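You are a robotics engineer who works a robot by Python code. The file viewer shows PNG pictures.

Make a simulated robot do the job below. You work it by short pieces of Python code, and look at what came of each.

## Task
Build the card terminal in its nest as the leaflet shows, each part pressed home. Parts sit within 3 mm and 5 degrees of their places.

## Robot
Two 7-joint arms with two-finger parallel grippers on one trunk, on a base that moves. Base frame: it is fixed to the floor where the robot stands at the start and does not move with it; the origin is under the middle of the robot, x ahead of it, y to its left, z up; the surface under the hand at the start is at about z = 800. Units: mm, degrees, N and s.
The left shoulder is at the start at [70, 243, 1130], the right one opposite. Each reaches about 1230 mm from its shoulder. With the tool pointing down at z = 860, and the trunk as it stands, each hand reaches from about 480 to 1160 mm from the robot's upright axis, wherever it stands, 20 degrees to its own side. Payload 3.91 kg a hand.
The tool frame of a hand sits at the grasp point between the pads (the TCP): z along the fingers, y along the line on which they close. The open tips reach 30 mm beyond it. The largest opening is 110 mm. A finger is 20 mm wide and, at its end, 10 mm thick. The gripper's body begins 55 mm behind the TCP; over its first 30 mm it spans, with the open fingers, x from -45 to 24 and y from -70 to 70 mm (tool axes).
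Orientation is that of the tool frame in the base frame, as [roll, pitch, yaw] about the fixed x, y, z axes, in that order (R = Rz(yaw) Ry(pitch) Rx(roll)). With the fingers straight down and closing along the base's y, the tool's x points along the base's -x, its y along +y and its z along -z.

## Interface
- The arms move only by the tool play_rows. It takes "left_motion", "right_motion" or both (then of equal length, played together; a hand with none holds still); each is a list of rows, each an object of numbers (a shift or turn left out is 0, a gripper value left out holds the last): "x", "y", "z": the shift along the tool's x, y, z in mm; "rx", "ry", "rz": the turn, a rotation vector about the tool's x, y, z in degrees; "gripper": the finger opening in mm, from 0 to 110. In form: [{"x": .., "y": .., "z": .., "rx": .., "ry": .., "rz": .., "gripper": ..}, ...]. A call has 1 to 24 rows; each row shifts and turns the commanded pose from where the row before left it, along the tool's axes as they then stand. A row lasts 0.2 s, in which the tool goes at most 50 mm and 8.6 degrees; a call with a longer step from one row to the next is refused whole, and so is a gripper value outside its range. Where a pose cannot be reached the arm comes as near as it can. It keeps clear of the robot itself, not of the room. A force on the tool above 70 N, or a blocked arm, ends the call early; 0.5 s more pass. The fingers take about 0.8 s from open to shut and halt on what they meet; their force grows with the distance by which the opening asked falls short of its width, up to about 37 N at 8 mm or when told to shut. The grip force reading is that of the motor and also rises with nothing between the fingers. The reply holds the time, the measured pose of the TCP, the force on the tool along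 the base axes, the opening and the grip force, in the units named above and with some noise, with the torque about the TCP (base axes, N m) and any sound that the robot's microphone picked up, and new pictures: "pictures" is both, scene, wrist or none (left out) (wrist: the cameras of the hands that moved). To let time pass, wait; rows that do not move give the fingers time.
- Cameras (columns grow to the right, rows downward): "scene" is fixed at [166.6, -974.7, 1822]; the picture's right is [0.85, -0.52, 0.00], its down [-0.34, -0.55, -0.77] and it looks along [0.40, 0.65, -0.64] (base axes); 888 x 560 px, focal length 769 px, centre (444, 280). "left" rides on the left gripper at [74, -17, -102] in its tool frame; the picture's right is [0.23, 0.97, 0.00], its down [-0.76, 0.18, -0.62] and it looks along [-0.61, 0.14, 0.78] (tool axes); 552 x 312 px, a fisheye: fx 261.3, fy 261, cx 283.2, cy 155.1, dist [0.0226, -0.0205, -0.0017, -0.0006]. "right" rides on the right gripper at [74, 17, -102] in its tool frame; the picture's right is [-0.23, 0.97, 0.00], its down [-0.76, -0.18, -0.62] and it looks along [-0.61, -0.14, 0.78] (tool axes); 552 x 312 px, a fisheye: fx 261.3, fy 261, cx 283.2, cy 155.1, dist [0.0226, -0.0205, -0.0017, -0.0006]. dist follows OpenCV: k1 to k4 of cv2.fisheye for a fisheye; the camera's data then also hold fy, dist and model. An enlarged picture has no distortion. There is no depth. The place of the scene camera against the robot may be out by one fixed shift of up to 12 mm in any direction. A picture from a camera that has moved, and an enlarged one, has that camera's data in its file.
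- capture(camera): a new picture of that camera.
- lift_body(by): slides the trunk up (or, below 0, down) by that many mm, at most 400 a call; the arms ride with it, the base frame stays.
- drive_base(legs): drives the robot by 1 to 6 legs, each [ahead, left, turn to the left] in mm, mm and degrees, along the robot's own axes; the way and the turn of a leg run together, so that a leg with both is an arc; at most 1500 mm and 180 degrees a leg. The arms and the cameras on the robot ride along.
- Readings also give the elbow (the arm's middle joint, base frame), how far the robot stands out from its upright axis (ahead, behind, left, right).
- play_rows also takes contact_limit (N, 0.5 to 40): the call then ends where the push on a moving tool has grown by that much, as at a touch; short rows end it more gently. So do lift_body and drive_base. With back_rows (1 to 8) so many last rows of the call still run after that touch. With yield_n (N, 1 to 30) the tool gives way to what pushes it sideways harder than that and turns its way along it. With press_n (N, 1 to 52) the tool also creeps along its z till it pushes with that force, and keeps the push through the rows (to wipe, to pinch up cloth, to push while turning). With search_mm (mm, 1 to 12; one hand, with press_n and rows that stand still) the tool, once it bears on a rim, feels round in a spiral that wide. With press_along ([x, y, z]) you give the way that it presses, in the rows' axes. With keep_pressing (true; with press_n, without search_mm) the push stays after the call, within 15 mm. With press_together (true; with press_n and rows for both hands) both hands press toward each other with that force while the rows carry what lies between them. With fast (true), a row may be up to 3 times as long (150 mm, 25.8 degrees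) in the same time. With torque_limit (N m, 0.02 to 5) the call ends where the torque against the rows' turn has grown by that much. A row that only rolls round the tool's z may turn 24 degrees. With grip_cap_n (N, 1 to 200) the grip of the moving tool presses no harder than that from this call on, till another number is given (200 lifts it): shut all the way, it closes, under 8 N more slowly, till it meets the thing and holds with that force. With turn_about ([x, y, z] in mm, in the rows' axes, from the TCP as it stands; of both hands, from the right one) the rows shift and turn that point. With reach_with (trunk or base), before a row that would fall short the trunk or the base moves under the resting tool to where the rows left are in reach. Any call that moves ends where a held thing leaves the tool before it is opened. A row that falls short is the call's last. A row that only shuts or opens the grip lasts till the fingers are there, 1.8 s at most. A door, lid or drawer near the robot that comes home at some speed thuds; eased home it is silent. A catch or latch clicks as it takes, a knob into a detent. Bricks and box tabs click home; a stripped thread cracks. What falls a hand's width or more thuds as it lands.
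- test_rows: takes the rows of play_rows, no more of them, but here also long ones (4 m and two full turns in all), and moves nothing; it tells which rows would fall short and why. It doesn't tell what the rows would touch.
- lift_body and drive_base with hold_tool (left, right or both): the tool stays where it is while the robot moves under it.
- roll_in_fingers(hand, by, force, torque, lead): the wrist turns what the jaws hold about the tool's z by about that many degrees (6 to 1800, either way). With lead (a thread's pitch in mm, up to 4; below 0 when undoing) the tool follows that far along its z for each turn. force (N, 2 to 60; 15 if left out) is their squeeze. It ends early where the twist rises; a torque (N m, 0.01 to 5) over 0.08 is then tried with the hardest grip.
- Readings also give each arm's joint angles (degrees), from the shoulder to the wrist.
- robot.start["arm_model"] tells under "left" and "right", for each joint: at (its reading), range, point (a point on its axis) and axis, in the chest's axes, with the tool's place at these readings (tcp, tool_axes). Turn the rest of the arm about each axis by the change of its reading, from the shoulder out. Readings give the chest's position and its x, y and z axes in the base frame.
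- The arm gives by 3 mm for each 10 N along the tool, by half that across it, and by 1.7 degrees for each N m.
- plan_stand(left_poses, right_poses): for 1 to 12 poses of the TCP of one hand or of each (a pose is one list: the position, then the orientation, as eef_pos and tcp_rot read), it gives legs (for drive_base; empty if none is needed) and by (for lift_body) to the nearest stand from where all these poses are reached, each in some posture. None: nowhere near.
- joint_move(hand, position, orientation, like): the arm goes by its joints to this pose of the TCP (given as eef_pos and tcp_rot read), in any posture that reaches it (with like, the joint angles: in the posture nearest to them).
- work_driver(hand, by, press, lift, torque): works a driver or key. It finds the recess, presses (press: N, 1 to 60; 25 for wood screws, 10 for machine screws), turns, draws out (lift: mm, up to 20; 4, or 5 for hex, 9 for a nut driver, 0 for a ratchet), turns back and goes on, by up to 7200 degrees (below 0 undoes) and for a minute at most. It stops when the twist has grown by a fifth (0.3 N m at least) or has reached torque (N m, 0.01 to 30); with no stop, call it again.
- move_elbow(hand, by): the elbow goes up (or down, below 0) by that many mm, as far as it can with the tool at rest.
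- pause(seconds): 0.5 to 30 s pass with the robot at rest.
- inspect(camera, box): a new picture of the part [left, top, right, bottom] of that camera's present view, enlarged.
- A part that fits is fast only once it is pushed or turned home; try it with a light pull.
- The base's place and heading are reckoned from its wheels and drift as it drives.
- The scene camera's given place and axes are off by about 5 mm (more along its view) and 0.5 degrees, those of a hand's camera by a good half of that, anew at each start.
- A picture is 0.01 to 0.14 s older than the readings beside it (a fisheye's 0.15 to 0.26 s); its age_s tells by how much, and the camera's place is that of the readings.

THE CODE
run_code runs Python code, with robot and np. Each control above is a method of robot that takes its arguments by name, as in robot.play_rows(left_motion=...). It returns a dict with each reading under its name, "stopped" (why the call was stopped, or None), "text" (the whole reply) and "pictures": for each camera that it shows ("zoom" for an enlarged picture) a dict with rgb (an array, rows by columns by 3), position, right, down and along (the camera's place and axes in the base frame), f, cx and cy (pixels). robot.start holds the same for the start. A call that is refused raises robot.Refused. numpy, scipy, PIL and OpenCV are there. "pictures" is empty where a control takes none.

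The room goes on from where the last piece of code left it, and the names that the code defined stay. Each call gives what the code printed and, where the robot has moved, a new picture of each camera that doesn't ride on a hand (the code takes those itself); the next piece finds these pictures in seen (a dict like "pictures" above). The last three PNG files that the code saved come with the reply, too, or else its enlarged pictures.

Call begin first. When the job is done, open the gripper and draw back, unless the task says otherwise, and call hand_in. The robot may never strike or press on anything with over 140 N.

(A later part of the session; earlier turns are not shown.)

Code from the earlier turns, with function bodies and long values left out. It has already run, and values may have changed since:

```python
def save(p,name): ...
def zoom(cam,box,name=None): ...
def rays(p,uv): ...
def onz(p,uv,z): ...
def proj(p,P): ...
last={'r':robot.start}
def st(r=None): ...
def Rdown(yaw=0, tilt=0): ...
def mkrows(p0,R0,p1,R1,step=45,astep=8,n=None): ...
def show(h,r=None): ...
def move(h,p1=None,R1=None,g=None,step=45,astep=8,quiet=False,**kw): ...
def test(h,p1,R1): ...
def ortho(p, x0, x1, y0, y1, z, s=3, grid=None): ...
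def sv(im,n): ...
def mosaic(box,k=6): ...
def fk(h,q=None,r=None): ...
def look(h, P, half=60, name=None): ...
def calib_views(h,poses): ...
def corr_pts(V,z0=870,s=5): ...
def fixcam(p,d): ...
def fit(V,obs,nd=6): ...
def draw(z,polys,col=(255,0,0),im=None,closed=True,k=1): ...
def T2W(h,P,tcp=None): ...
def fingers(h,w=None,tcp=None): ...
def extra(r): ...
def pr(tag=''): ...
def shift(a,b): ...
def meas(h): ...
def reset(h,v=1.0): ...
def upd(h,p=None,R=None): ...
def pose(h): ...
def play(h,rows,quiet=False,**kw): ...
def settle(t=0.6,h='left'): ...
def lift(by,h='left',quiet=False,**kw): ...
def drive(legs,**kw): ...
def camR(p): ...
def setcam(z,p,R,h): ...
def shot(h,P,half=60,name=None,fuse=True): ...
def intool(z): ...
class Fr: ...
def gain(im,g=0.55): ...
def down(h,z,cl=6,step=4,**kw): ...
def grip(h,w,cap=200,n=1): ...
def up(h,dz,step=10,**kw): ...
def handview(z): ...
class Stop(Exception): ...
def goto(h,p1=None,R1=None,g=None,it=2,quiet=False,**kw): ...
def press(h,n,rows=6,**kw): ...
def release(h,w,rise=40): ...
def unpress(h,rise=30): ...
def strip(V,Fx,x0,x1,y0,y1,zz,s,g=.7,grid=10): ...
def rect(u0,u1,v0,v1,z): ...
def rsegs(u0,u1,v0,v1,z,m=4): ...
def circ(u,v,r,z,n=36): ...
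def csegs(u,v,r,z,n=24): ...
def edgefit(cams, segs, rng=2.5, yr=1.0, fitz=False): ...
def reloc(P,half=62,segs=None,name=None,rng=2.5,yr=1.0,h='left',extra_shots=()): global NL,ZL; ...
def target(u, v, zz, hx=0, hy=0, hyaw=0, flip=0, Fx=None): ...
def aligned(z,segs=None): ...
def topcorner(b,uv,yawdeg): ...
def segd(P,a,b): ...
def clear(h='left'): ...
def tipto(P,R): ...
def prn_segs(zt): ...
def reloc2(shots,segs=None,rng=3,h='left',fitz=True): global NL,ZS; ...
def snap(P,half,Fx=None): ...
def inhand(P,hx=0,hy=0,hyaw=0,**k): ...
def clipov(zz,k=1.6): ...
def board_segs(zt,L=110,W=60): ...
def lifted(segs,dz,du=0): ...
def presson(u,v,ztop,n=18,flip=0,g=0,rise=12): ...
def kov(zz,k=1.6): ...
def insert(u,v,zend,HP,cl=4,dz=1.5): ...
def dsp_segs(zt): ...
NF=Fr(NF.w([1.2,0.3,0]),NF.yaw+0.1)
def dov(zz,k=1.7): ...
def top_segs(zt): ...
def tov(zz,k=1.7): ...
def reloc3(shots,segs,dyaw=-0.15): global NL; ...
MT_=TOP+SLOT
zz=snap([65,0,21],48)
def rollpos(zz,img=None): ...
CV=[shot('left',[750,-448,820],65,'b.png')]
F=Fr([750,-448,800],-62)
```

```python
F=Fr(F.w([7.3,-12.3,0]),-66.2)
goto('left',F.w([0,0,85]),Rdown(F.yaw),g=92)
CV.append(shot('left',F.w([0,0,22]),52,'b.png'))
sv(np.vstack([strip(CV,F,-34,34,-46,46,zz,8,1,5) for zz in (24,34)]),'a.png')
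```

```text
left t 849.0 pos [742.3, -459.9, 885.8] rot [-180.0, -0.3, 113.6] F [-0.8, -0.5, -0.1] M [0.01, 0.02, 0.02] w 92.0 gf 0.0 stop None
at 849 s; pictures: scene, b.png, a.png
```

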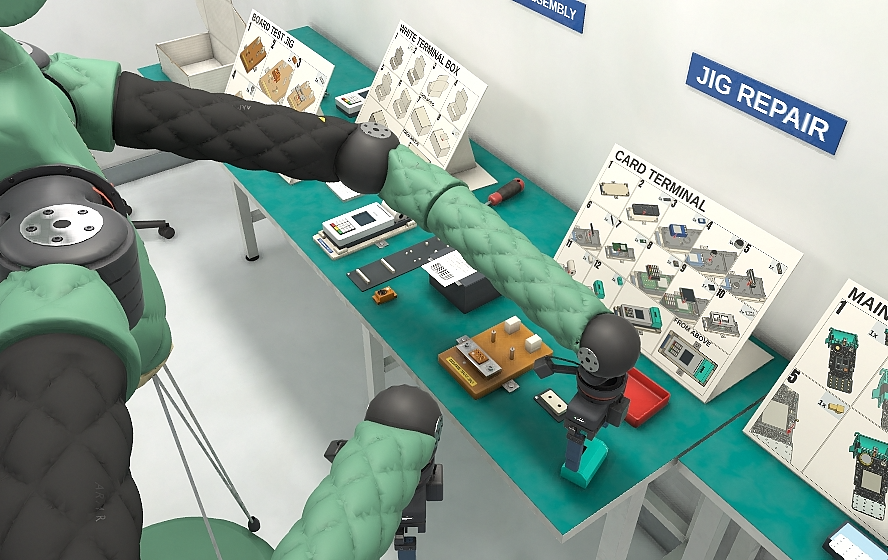

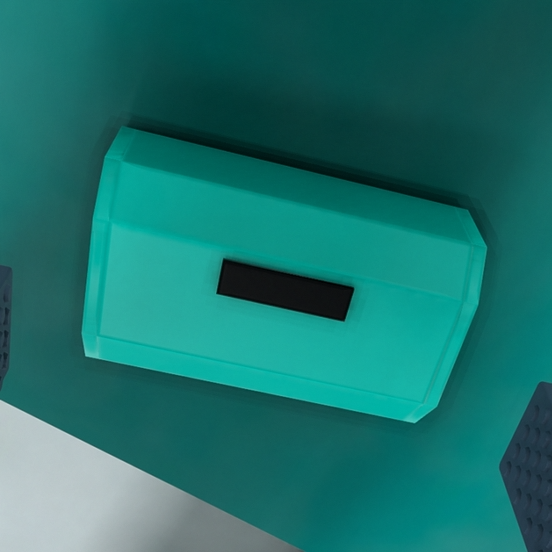

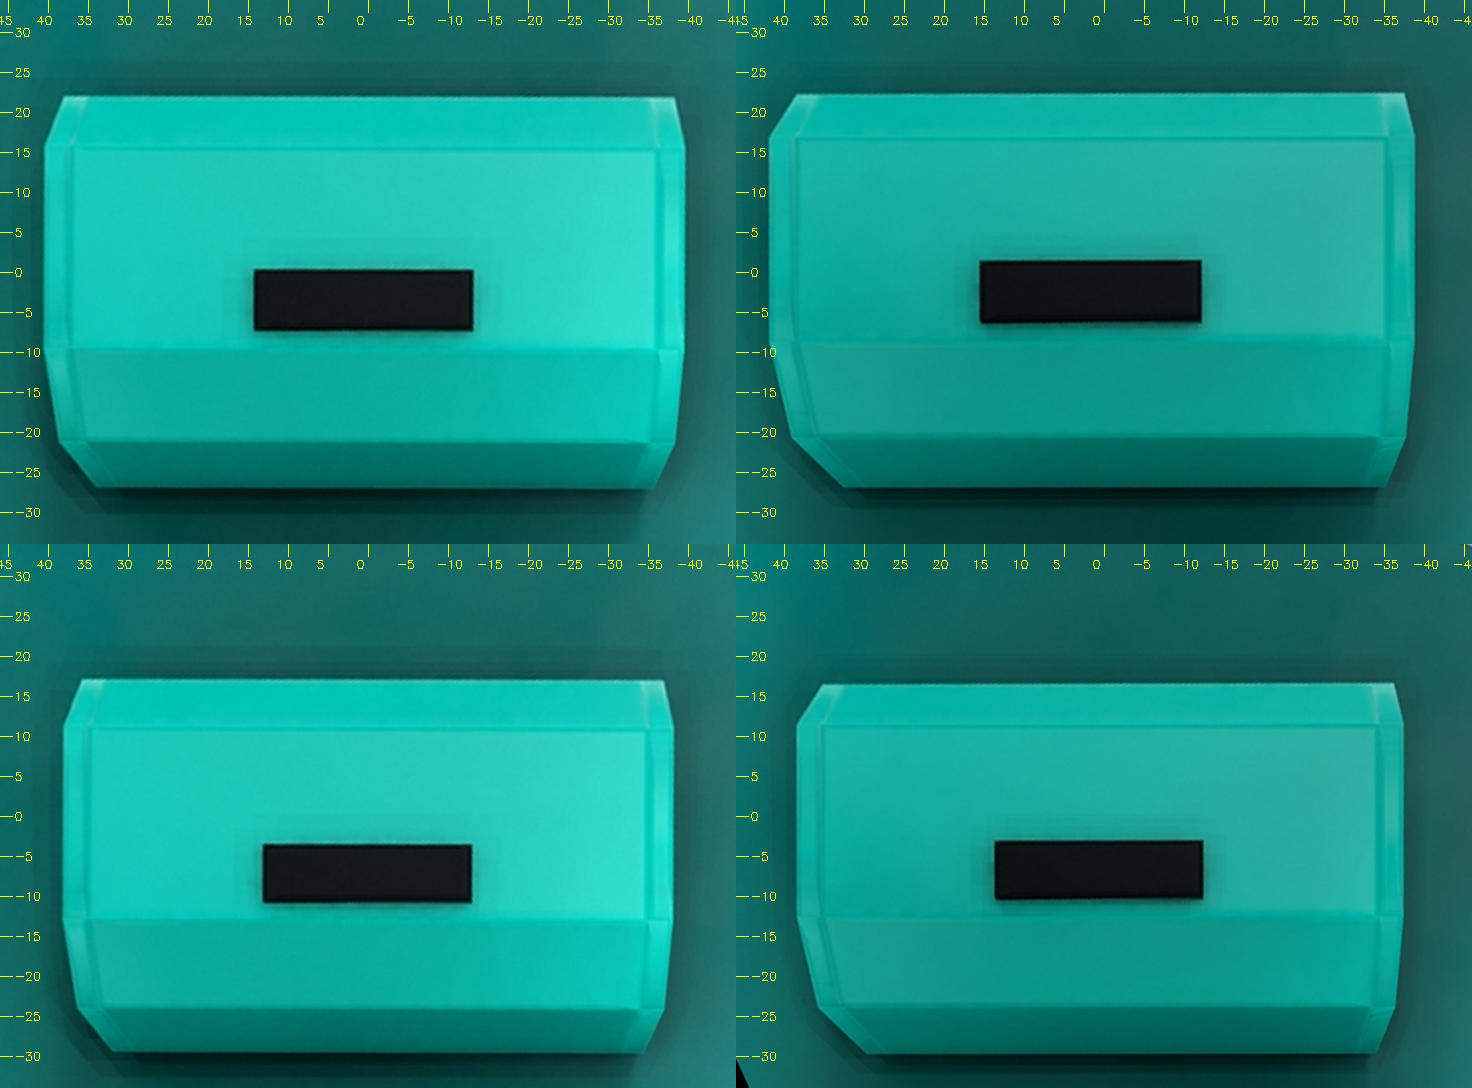

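```python
goto('left',F.w([0.1,0.4,70]),Rdown(F.yaw),step=5,it=1)
goto('left',F.w([0.1,0.4,42]),Rdown(F.yaw),step=3,contact_limit=4,it=1)
grip('left',0)
up('left',25,step=4)
z=shot('left',T2W('left',[0,0,16]),52,'b.png')
HV=handview(z)
def cov_segs(zt): return rsegs(-21.6,21.6,-38,38,zt-9.2,3)[2:]+rsegs(-12,12,-38,38,zt,2)+rsegs(-10,-2.7,-13,13,zt+0.6,0.5)
with np.printoptions(precision=2): print(edgefit([HV],cov_segs(21.7),fitz=True), 'table',edgefit([F.cam(c) for c in CV],cov_segs(33.7),fitz=True))
sv(np.hstack([ortho(HV,-34,34,-46,46,zz,7,5) for zz in (-7.2,12.6,21.7)]),'a.png')
look('scene',T2W('left',[0,0,26]),45,'c.png');
```

```text
left t 851.3 pos [743.4, -460.0, 871.8] rot [-180.0, -0.3, 113.6] F [0.1, -0.2, -0.1] M [-0.03, 0.0, 0.0] w 92.0 gf 0.0 stop None
left t 854.3 pos [743.3, -459.5, 843.1] rot [-180.0, -0.3, 113.6] F [-0.1, 0.3, 0.7] M [-0.01, -0.02, -0.03] w 92.0 gf 0.1 stop None
left t 855.8 pos [743.1, -459.5, 843.3] rot [179.9, -0.2, 113.6] F [-0.8, 0.5, 0.2] M [0.0, 0.02, 0.01] w 74.8 gf 36.7 stop None
left t 858.2 pos [743.2, -459.8, 868.5] rot [179.9, -0.2, 113.5] F [-0.2, 0.5, -0.2] M [-0.03, 0.04, 0.02] w 74.8 gf 36.5 stop None
[-0.53  0.15  0.2   0.42] table [-0.02  0.24 -0.44  0.02]
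at 858 s; pictures: scene, b.png, a.png, c.png
```

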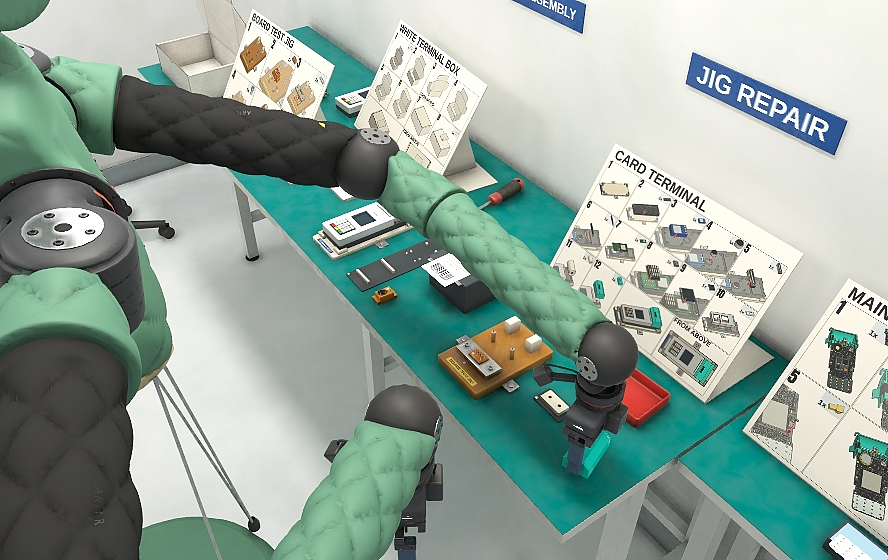

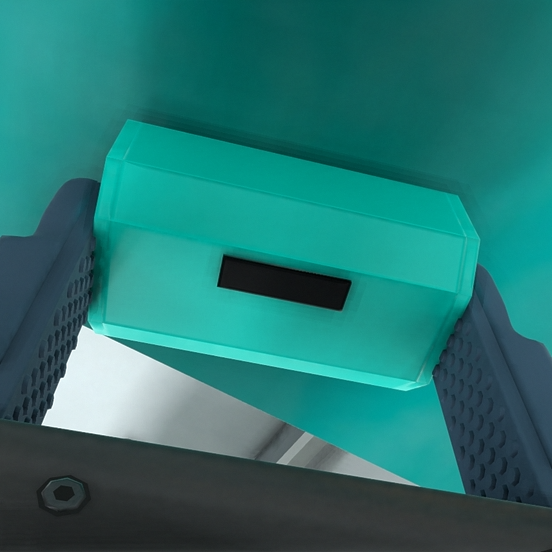

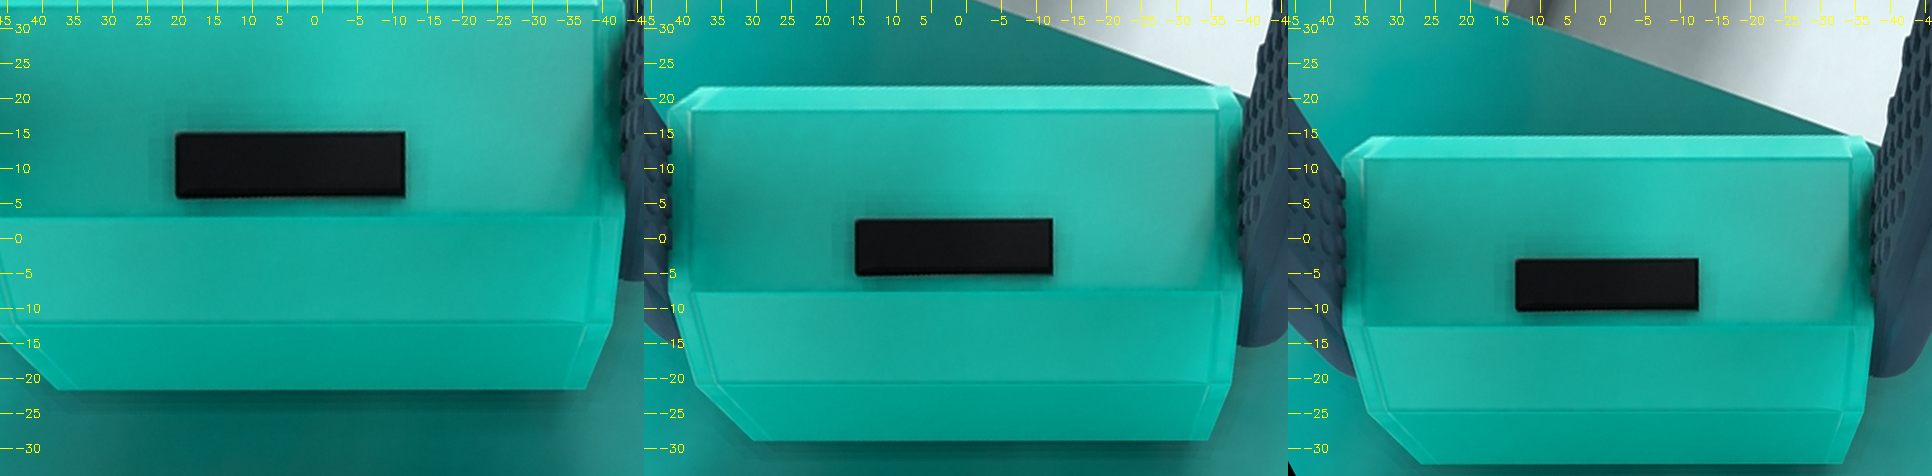

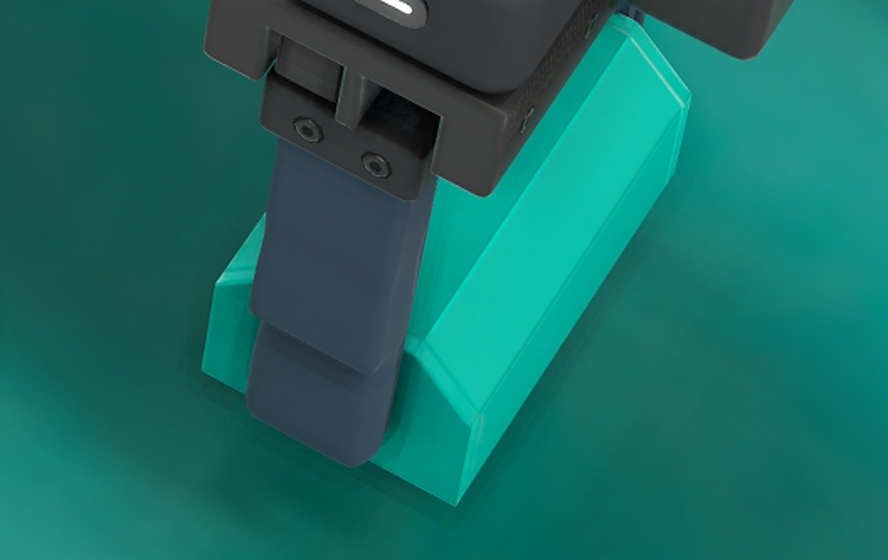

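```python
print(pose('left'))
```

```text
(array([ 743.2, -460.1,  867.5]), Rotation.from_matrix(array([[-0.4,  0.9, -0. ],
                            [ 0.9,  0.4,  0. ],
                            [ 0. ,  0. , -1. ]])))
at 858 s; pictures: none, as the robot has not moved
```

```python
HP=dict(hx=0.0,hy=0.25,hyaw=0.1,flip=0)
NL=Fr(NF.w([0,0.5,0.5]),NF.yaw)
up('left',85,step=10)
print(last['r']['left_gripper_width'] if 'left_gripper_width' in last['r'] else [k for k in last['r'] if 'left' in k])
p,R=target(70.4,0,140,**HP)
print(p)
goto('left',[775,-100,955],Rdown(-30),step=12,it=1)
goto('left',p,R,step=12,it=1)
print(last['r']['text'])
```

```text
left t 860.9 pos [743.1, -460.3, 952.5] rot [179.9, -0.2, 113.5] F [-0.6, 0.3, -0.2] M [0.02, -0.01, 0.0] w 74.8 gf 36.8 stop None
['left_eef_pos', 'left_tcp_rot', 'left_ft_force', 'left_mean force', 'left_moment', 'left_grip_width', 'left_grip_force', 'left_joint angles', 'left_elbow', 'trunk travel left (down, up)']
[808.4 284.1 948.5]
left t 868.6 pos [773.5, -98.7, 957.7] rot [-180.0, -0.2, 149.8] F [0.0, 0.7, -0.3] M [0.01, 0.0, 0.01] w 74.8 gf 36.7 stop None
left t 877.0 pos [806.8, 285.0, 950.3] rot [179.9, -0.4, -176.3] F [0.2, -0.2, -0.7] M [0.02, 0.0, -0.03] w 74.8 gf 36.6 stop None
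time: 877.0
left_eef_pos: [806.8, 285.0, 950.3]
left_tcp_rot: [179.9, -0.4, -176.3]
left_ft_force: [0.2, -0.2, -0.7]
left_mean force: [0.2, -0.15, -0.42]
left_moment: [0.02, 0.0, -0.03]
left_grip_width: 74.8
left_grip_force: 36.6
left_joint angles: [74.6, 54.7, -88.0, 107.5, 78.3, -82.6, 57.6]
left_elbow: [484.5, 665.3, 1215.9]
right_eef_pos: [414.5, -479.9, 951.5]
right_tcp_rot: [179.9, 0.0, 149.8]
right_ft_force: [0.3, 0.0, 0.0]
right_mean force: [-0.42, 0.2, -0.31]
right_moment: [0.02, -0.01, 0.03]
right_grip_width: 109.8
right_grip_force: 0.1
right_joint angles: [82.1, 104.9, -110.1, 144.3, -112.3, 72.3, -107.5]
right_elbow: [36.6, -770.9, 1305.7]
trunk travel left (down, up): [-752.0, 188.0]
robot x, y, heading: [74.5, 4.7, -0.5]
stands out: [791.0, 270.0, 745.0, 864.0]
chest position: [82.1, 3.6, 1305.4]
chest axes: [[1.0, -0.0078, -0.0058], [0.0078, 1.0, 0.0012], [0.0058, -0.0012, 1.0]]
at 877 s; pictures: scene
```

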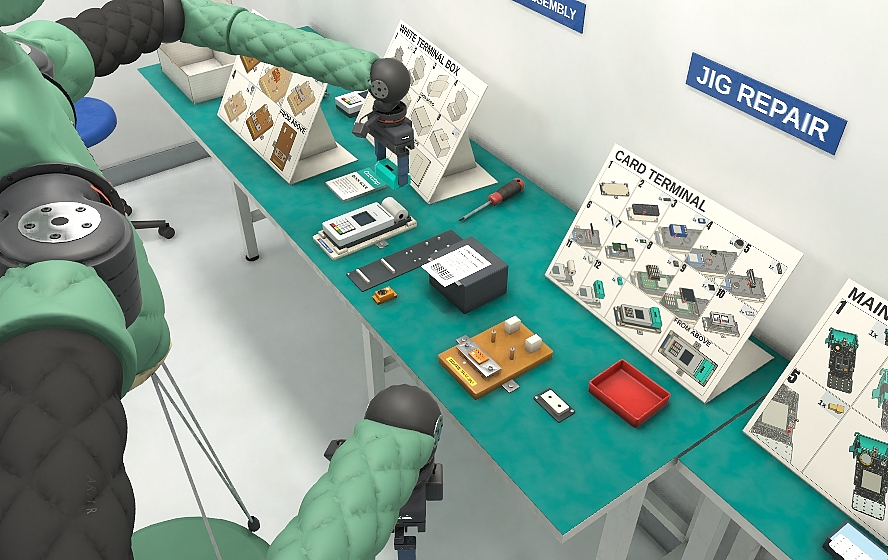

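```python
clear()
goto('left',*target(70.4,0,100,**HP),step=8)
reloc2([([20,0,30],50)],MT_,rng=2)
r=robot.capture(camera='left')
from PIL import Image
Image.fromarray(r['pictures']['left']['rgb']).resize((1104,624),Image.LANCZOS).save('a.png')
z=robot.inspect(camera='scene',box=[590,280,730,395])
Image.fromarray(z['pictures']['zoom']['rgb']).save('b.png')
```

```text
elbow [ 484.5  665.3 1215.9] q [74.6, 54.7, -88.0, 107.5, 78.3, -82.6, 57.6] axis distances (upper,fore,hand,cam) {'BJ': (359, 215, 272, 302), 'WT': (595, 263, 170, 285), 'CT': (944, 456, 403, 460)}
left t 880.1 pos [810.9, 283.8, 909.0] rot [-179.9, 0.1, -176.1] F [-0.1, -0.1, -0.8] M [0.02, -0.02, 0.02] w 74.8 gf 36.9 stop None
reloc [-0.97  1.15 -0.12  0.41] hand in nest [ 72.4   -1.04 100.2 ] yaw [-0.05 -0.02  0.08]
at 880 s; pictures: scene, a.png, b.png
```

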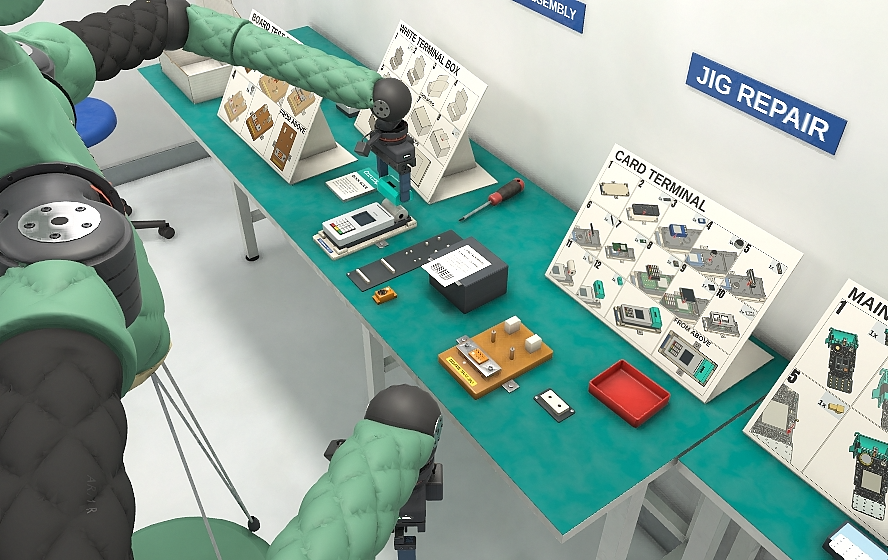

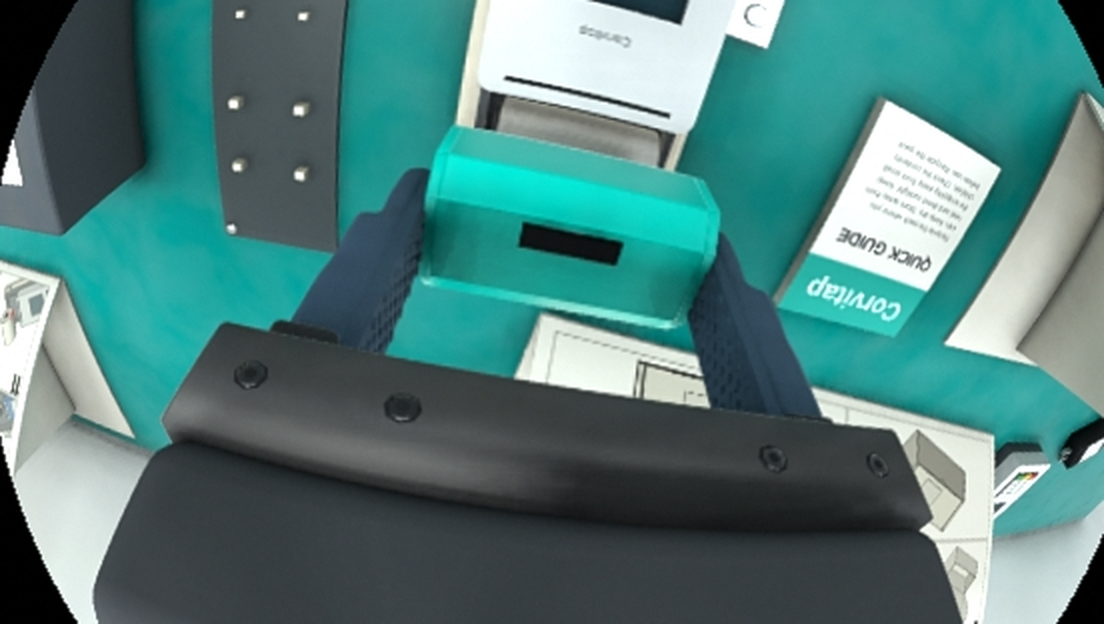

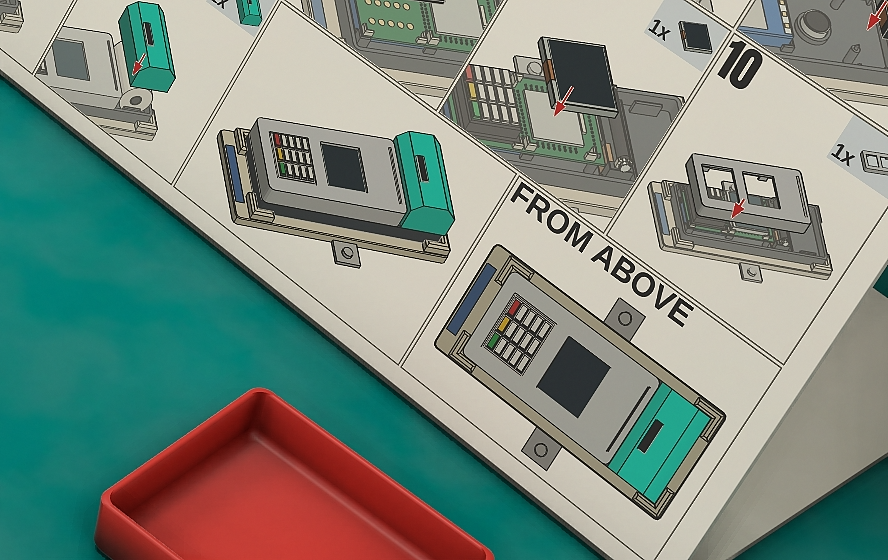

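```python
goto('left',*target(70.4,0,86,**HP),step=4,contact_limit=5)
reloc2([([20,0,30],50)],MT_,rng=2)
z=NL.cam(shot('left',NL.w([55,0,35]),55))
ts=[np.array([[48.3,-38,31.3],[48.3,38,31.3]]),np.array([[48.3,-38,14],[48.3,38,14],[92.2,38,14],[92.2,-38,14]])]
im=draw(z,ts+[np.array(s) for s in MT_],closed=True)
Image.fromarray(im).save('a.png')
look('scene',NL.w([60,0,35]),70,'b.png')
```

```text
left t 881.8 pos [806.9, 284.7, 894.9] rot [-179.9, 0.0, -176.7] F [-0.3, -0.1, 0.2] M [0.0, 0.01, -0.01] w 74.8 gf 37.6 stop None
reloc [-0.49  0.12  0.24  0.25] hand in nest [69.94  0.36 86.19] yaw [-0.01  0.   -0.48]
at 882 s; pictures: scene, a.png, b.png
```

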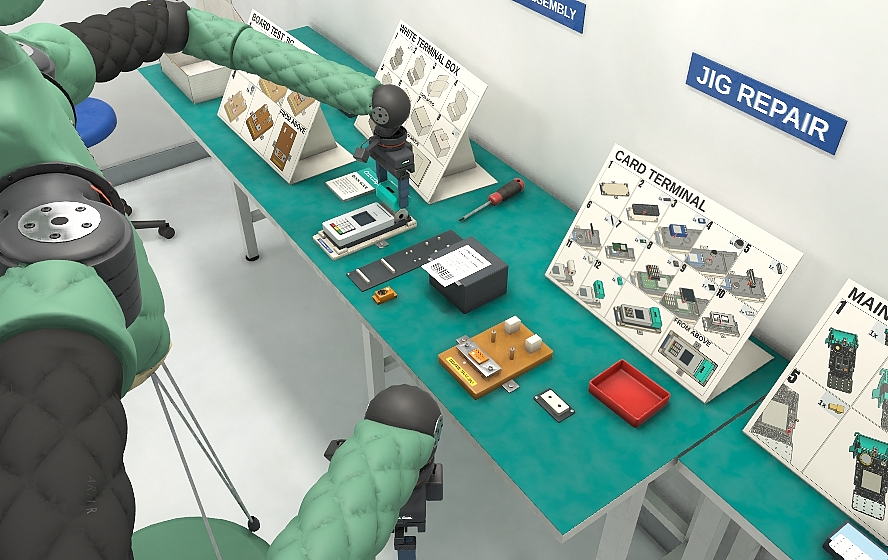

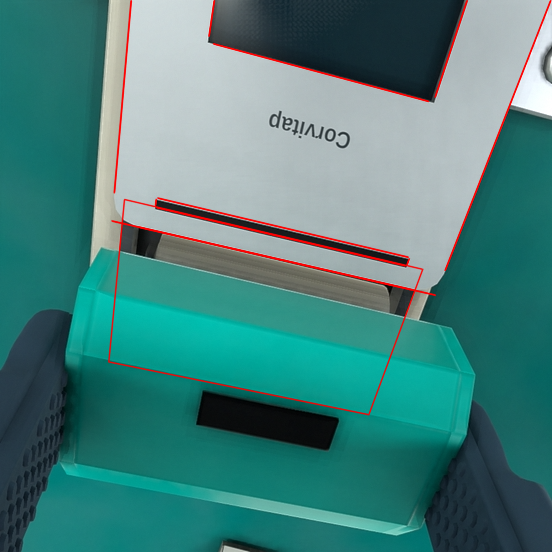

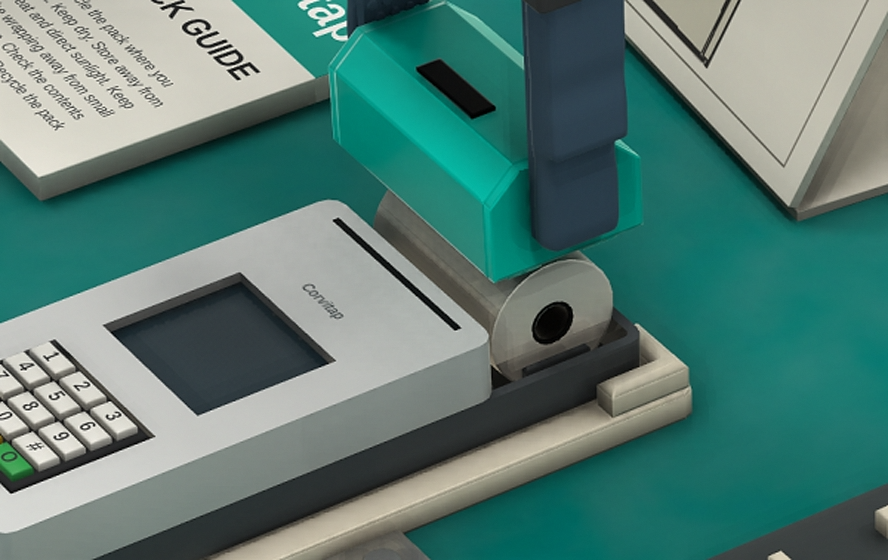

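```python
goto('left',*target(70.6,0,72,**HP),step=2,contact_limit=4)
reloc2([([20,0,30],50)],MT_,rng=2)
z=NL.cam(shot('left',NL.w([55,0,35]),50))
pp=NL.l(pose('left')[0])
near=np.array([[pp[0]-21.6,-36,pp[2]-37.2],[pp[0]-21.6,36,pp[2]-37.2]])
im=draw(z,[ts[0],near]+[np.array(s) for s in MT_],closed=True,k=1.6)
Image.fromarray(im).save('a.png')
_=look('scene',NL.w([60,0,35]),70,'b.png')
```

```text
left t 884.4 pos [809.1, 284.0, 880.5] rot [-180.0, -0.1, -176.2] F [-0.3, -1.2, -0.5] M [0.0, -0.04, 0.0] w 74.8 gf 37.0 stop None
reloc [-0.94 -0.01  0.04  0.52] hand in nest [71.1   0.13 71.78] yaw [-0.    0.01  0.08]
at 884 s; pictures: scene, a.png, b.png
```

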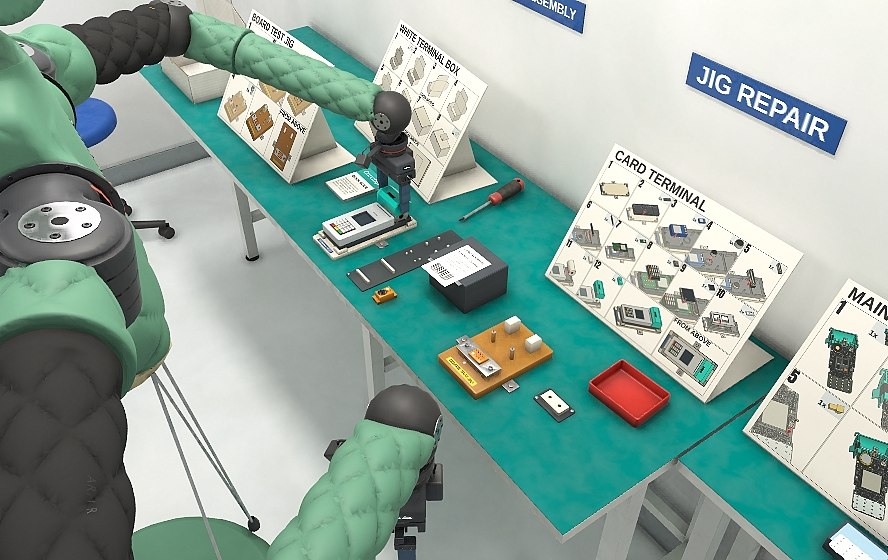

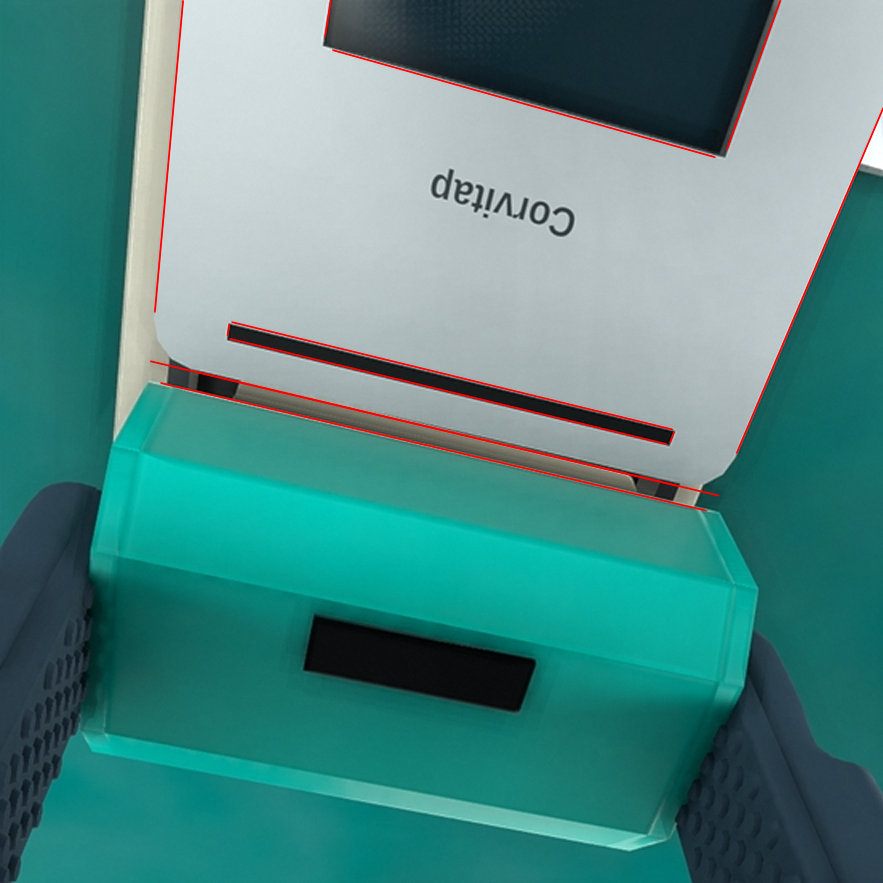

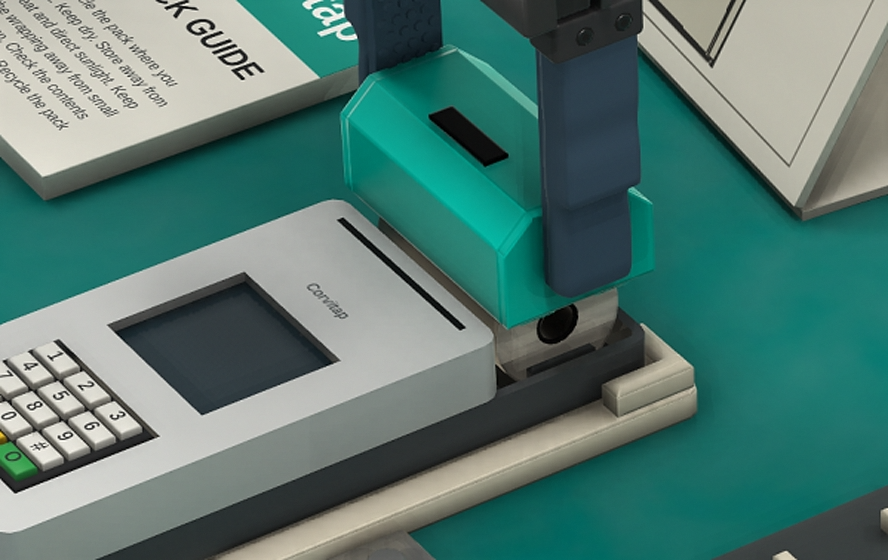

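```python
goto('left',*target(70.8,0,63,**HP),step=1.5,contact_limit=4,it=1)
reloc2([([20,0,30],50)],MT_,rng=2)
insert(70.5,0,47,HP,cl=5)
print(last['r']['text'][:400])
z=NL.cam(shot('left',NL.w([55,0,35]),50))
Image.fromarray(draw(z,[],k=1.6)).save('a.png')
_=look('scene',NL.w([60,0,25]),70,'b.png')
```

```text
left t 886.5 pos [808.7, 282.8, 872.2] rot [-180.0, -0.1, -176.2] F [-0.4, 0.1, -0.6] M [-0.02, 0.02, 0.01] w 74.8 gf 37.1 stop None
reloc [-1.27  1.41 -0.15  0.36] hand in nest [71.18 -1.49 63.21] yaw [0.   0.01 0.1 ]
   > stopped in row 12 (left hand): the force on the tool changed by as much as was asked; the commanded pose now lies on the row's line, as far along as the tool got
left t 890.3 pos [808.3, 284.1, 859.7] rot [-179.9, -0.1, -176.7] F [0.5, 0.3, 0.3] M [-0.07, 0.0, 0.02] w 74.8 gf 36.8 stop stopped in row 12 (left hand): the force on the tool changed by as much as was asked; the commanded pose now lies on the row's line, as far along as the tool got
left t 890.3 pos [808.3, 284.1, 859.7] rot [-179.9, -0.1, -176.7] F [0.5, 0.3, 0.3] M [-0.07, 0.0, 0.02] w 74.8 gf 36.8 stop stopped in row 12 (left hand): the force on the tool changed by as much as was asked; the commanded pose now lies on the row's line, as far along as the tool got
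nest [71.6 -1.  51.3]
time: 890.3
left_eef_pos: [808.3, 284.1, 859.7]
left_tcp_rot: [-179.9, -0.1, -176.7]
left_ft_force: [0.5, 0.3, 0.3]
left_moment: [-0.07, 0.0, 0.02]
left_grip_width: 74.8
left_grip_force: 36.8
left_joint angles: [69.2, 52.7, -90.2, 103.5, 73.5, -76.7, 56.5]
left_elbow: [483.9, 651.3, 1179.3]
right_eef_pos: [414.6, -479.8, 951.5]
right_tcp_rot: [179.9, 0.0, 149.8]
right_ft_force: [0.3, 1.4, 0.1]
rig
at 890 s; pictures: scene, a.png, b.png
```

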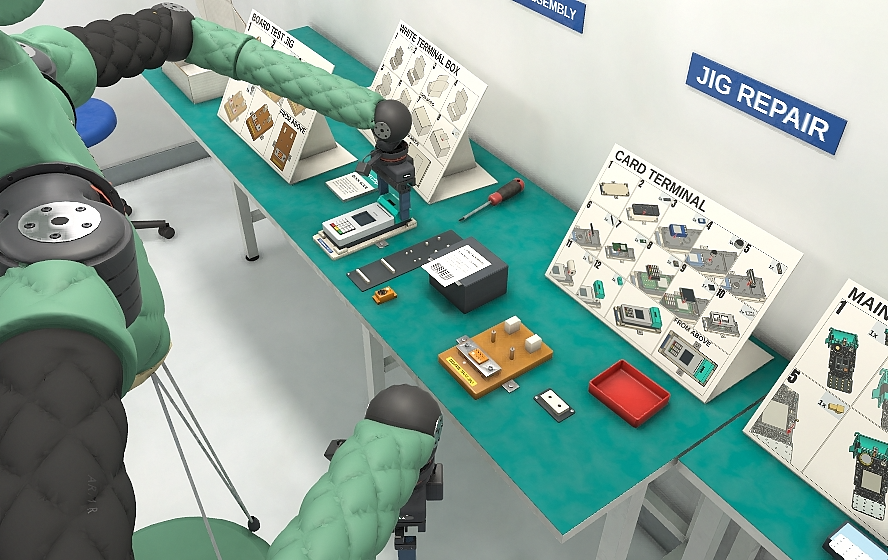

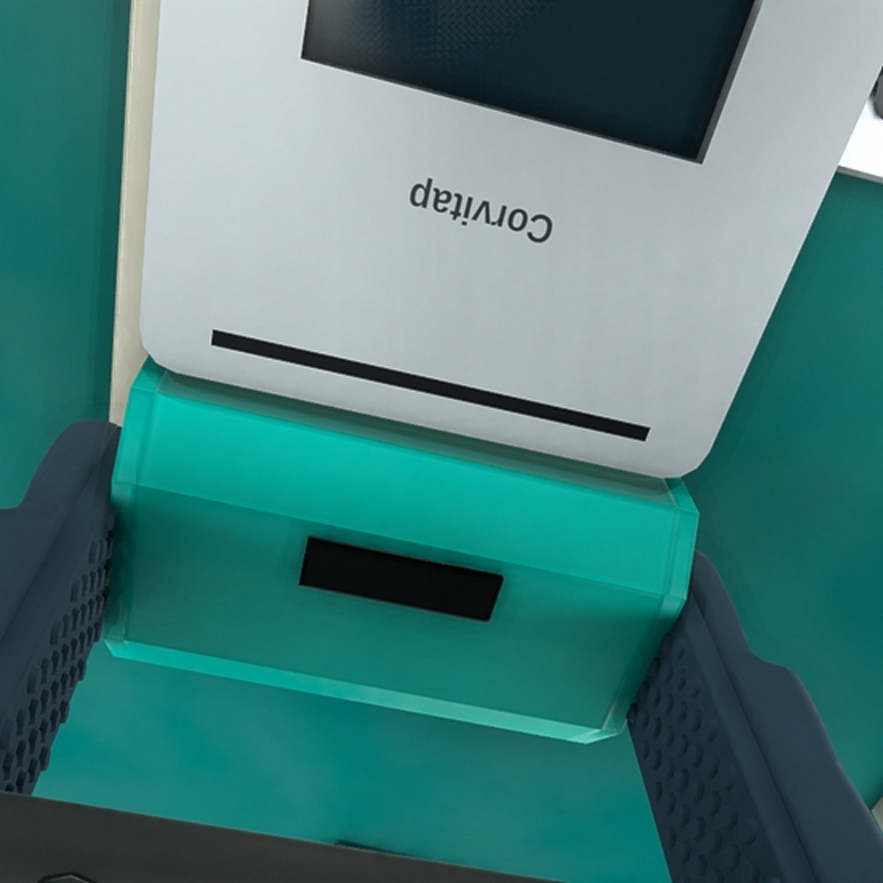

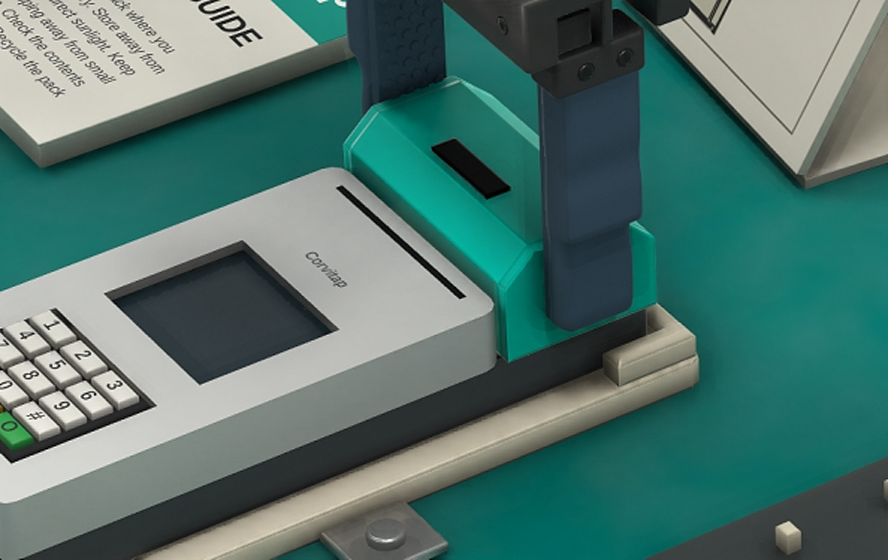

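```python
reloc2([([20,0,30],50)],MT_,rng=2)
r=press('left',20,rows=8)
print([l for l in r['text'].split('\n') if 'heard' in l or 'sound' in l])
reloc2([([20,0,30],50)],MT_,rng=2)
print(NL.l(meas('left')[0]))
z=NL.cam(shot('left',NL.w([55,0,35]),50))
Image.fromarray(draw(z,[],k=1.6)).save('a.png')
_=look('scene',NL.w([65,-20,20]),55,'b.png')
```

```text
reloc [-0.59  0.28 -0.04  0.26] hand in nest [70.81 -0.03 52.62] yaw [-0.05  0.14 -0.41]
left t 892.0 pos [808.2, 283.9, 859.4] rot [-179.8, -0.4, -176.6] F [-7.2, 0.8, 19.7] M [-0.01, 0.22, 0.0] w 74.8 gf 37.5 stop None
   > heard: snap
   nest [70.2  0.  51.4]
['heard: snap']
reloc [0.05 0.78 0.   0.52] hand in nest [70.13 -0.74 50.88] yaw [-0.2   0.4  -0.35]
[70.1 -0.7 50.9]
at 892 s; pictures: scene, a.png, b.png
```

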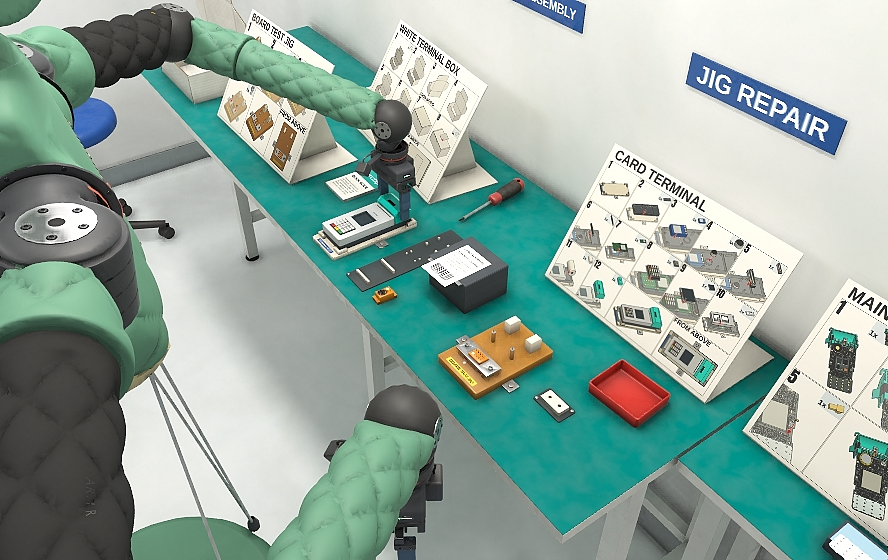

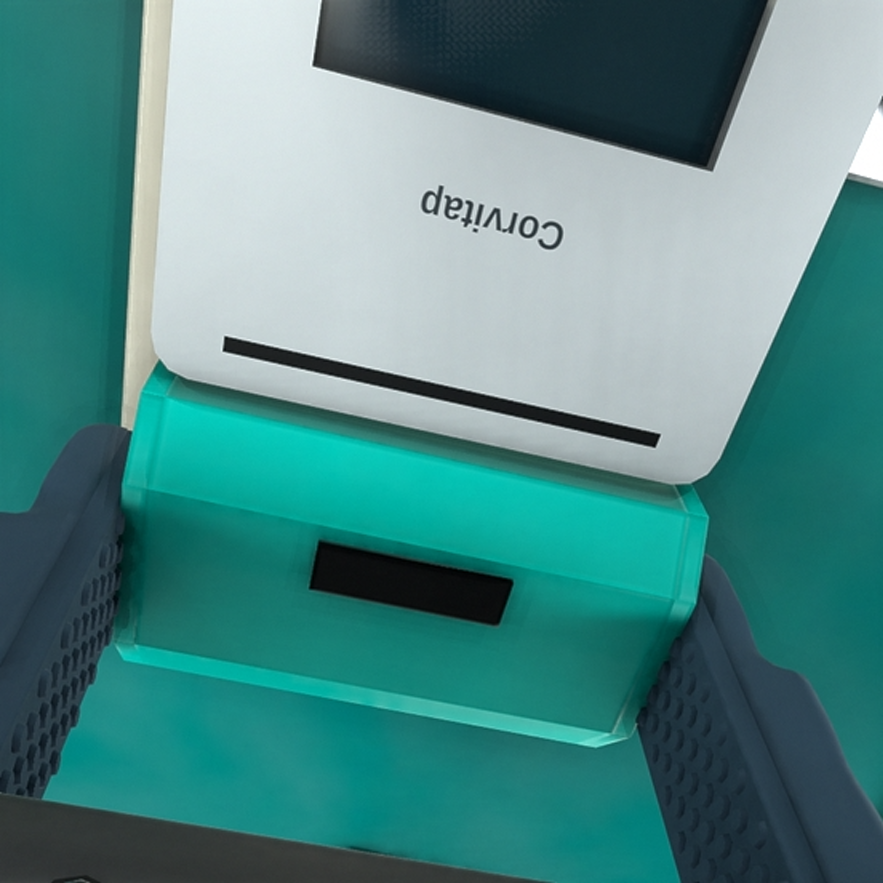

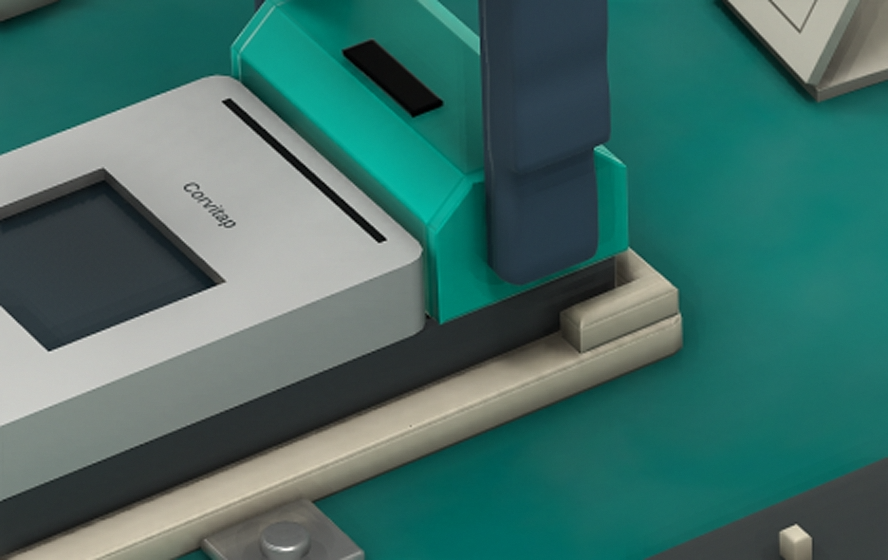

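```python
release('left',92,45)
goto('left',*target(45,0,130),step=10,it=1)
r=robot.capture(camera='left')
Image.fromarray(r['pictures']['left']['rgb']).resize((1104,624),Image.LANCZOS).save('a.png')
_=look('scene',NL.w([0,0,20]),120,'b.png')
_=look('scene',NL.w([65,-20,20]),55,'c.png')
```

```text
ease [-5.3, -0.6, 11.8] [808.0, 283.9, 859.6]
  ease [-3.3, -0.6, 8.0] [808.0, 283.9, 859.6]
  ease [-3.8, -1.0, 0.8] [808.5, 285.2, 860.8]
left t 895.3 pos [808.8, 285.1, 860.9] rot [179.9, 0.3, -176.7] F [0.4, 0.0, 0.4] M [0.03, 0.03, -0.02] w 91.7 gf 0.0 stop None
left t 897.9 pos [808.4, 285.2, 905.1] rot [179.9, 0.3, -176.7] F [-0.2, -0.3, -0.7] M [0.0, 0.03, 0.0] w 91.7 gf 0.1 stop None
left t 899.8 pos [783.4, 283.0, 939.0] rot [-179.8, 0.0, -176.2] F [-0.6, -0.3, -1.0] M [0.01, 0.0, -0.01] w 91.7 gf 0.0 stop None
at 900 s; pictures: scene, a.png, b.png, c.png
```

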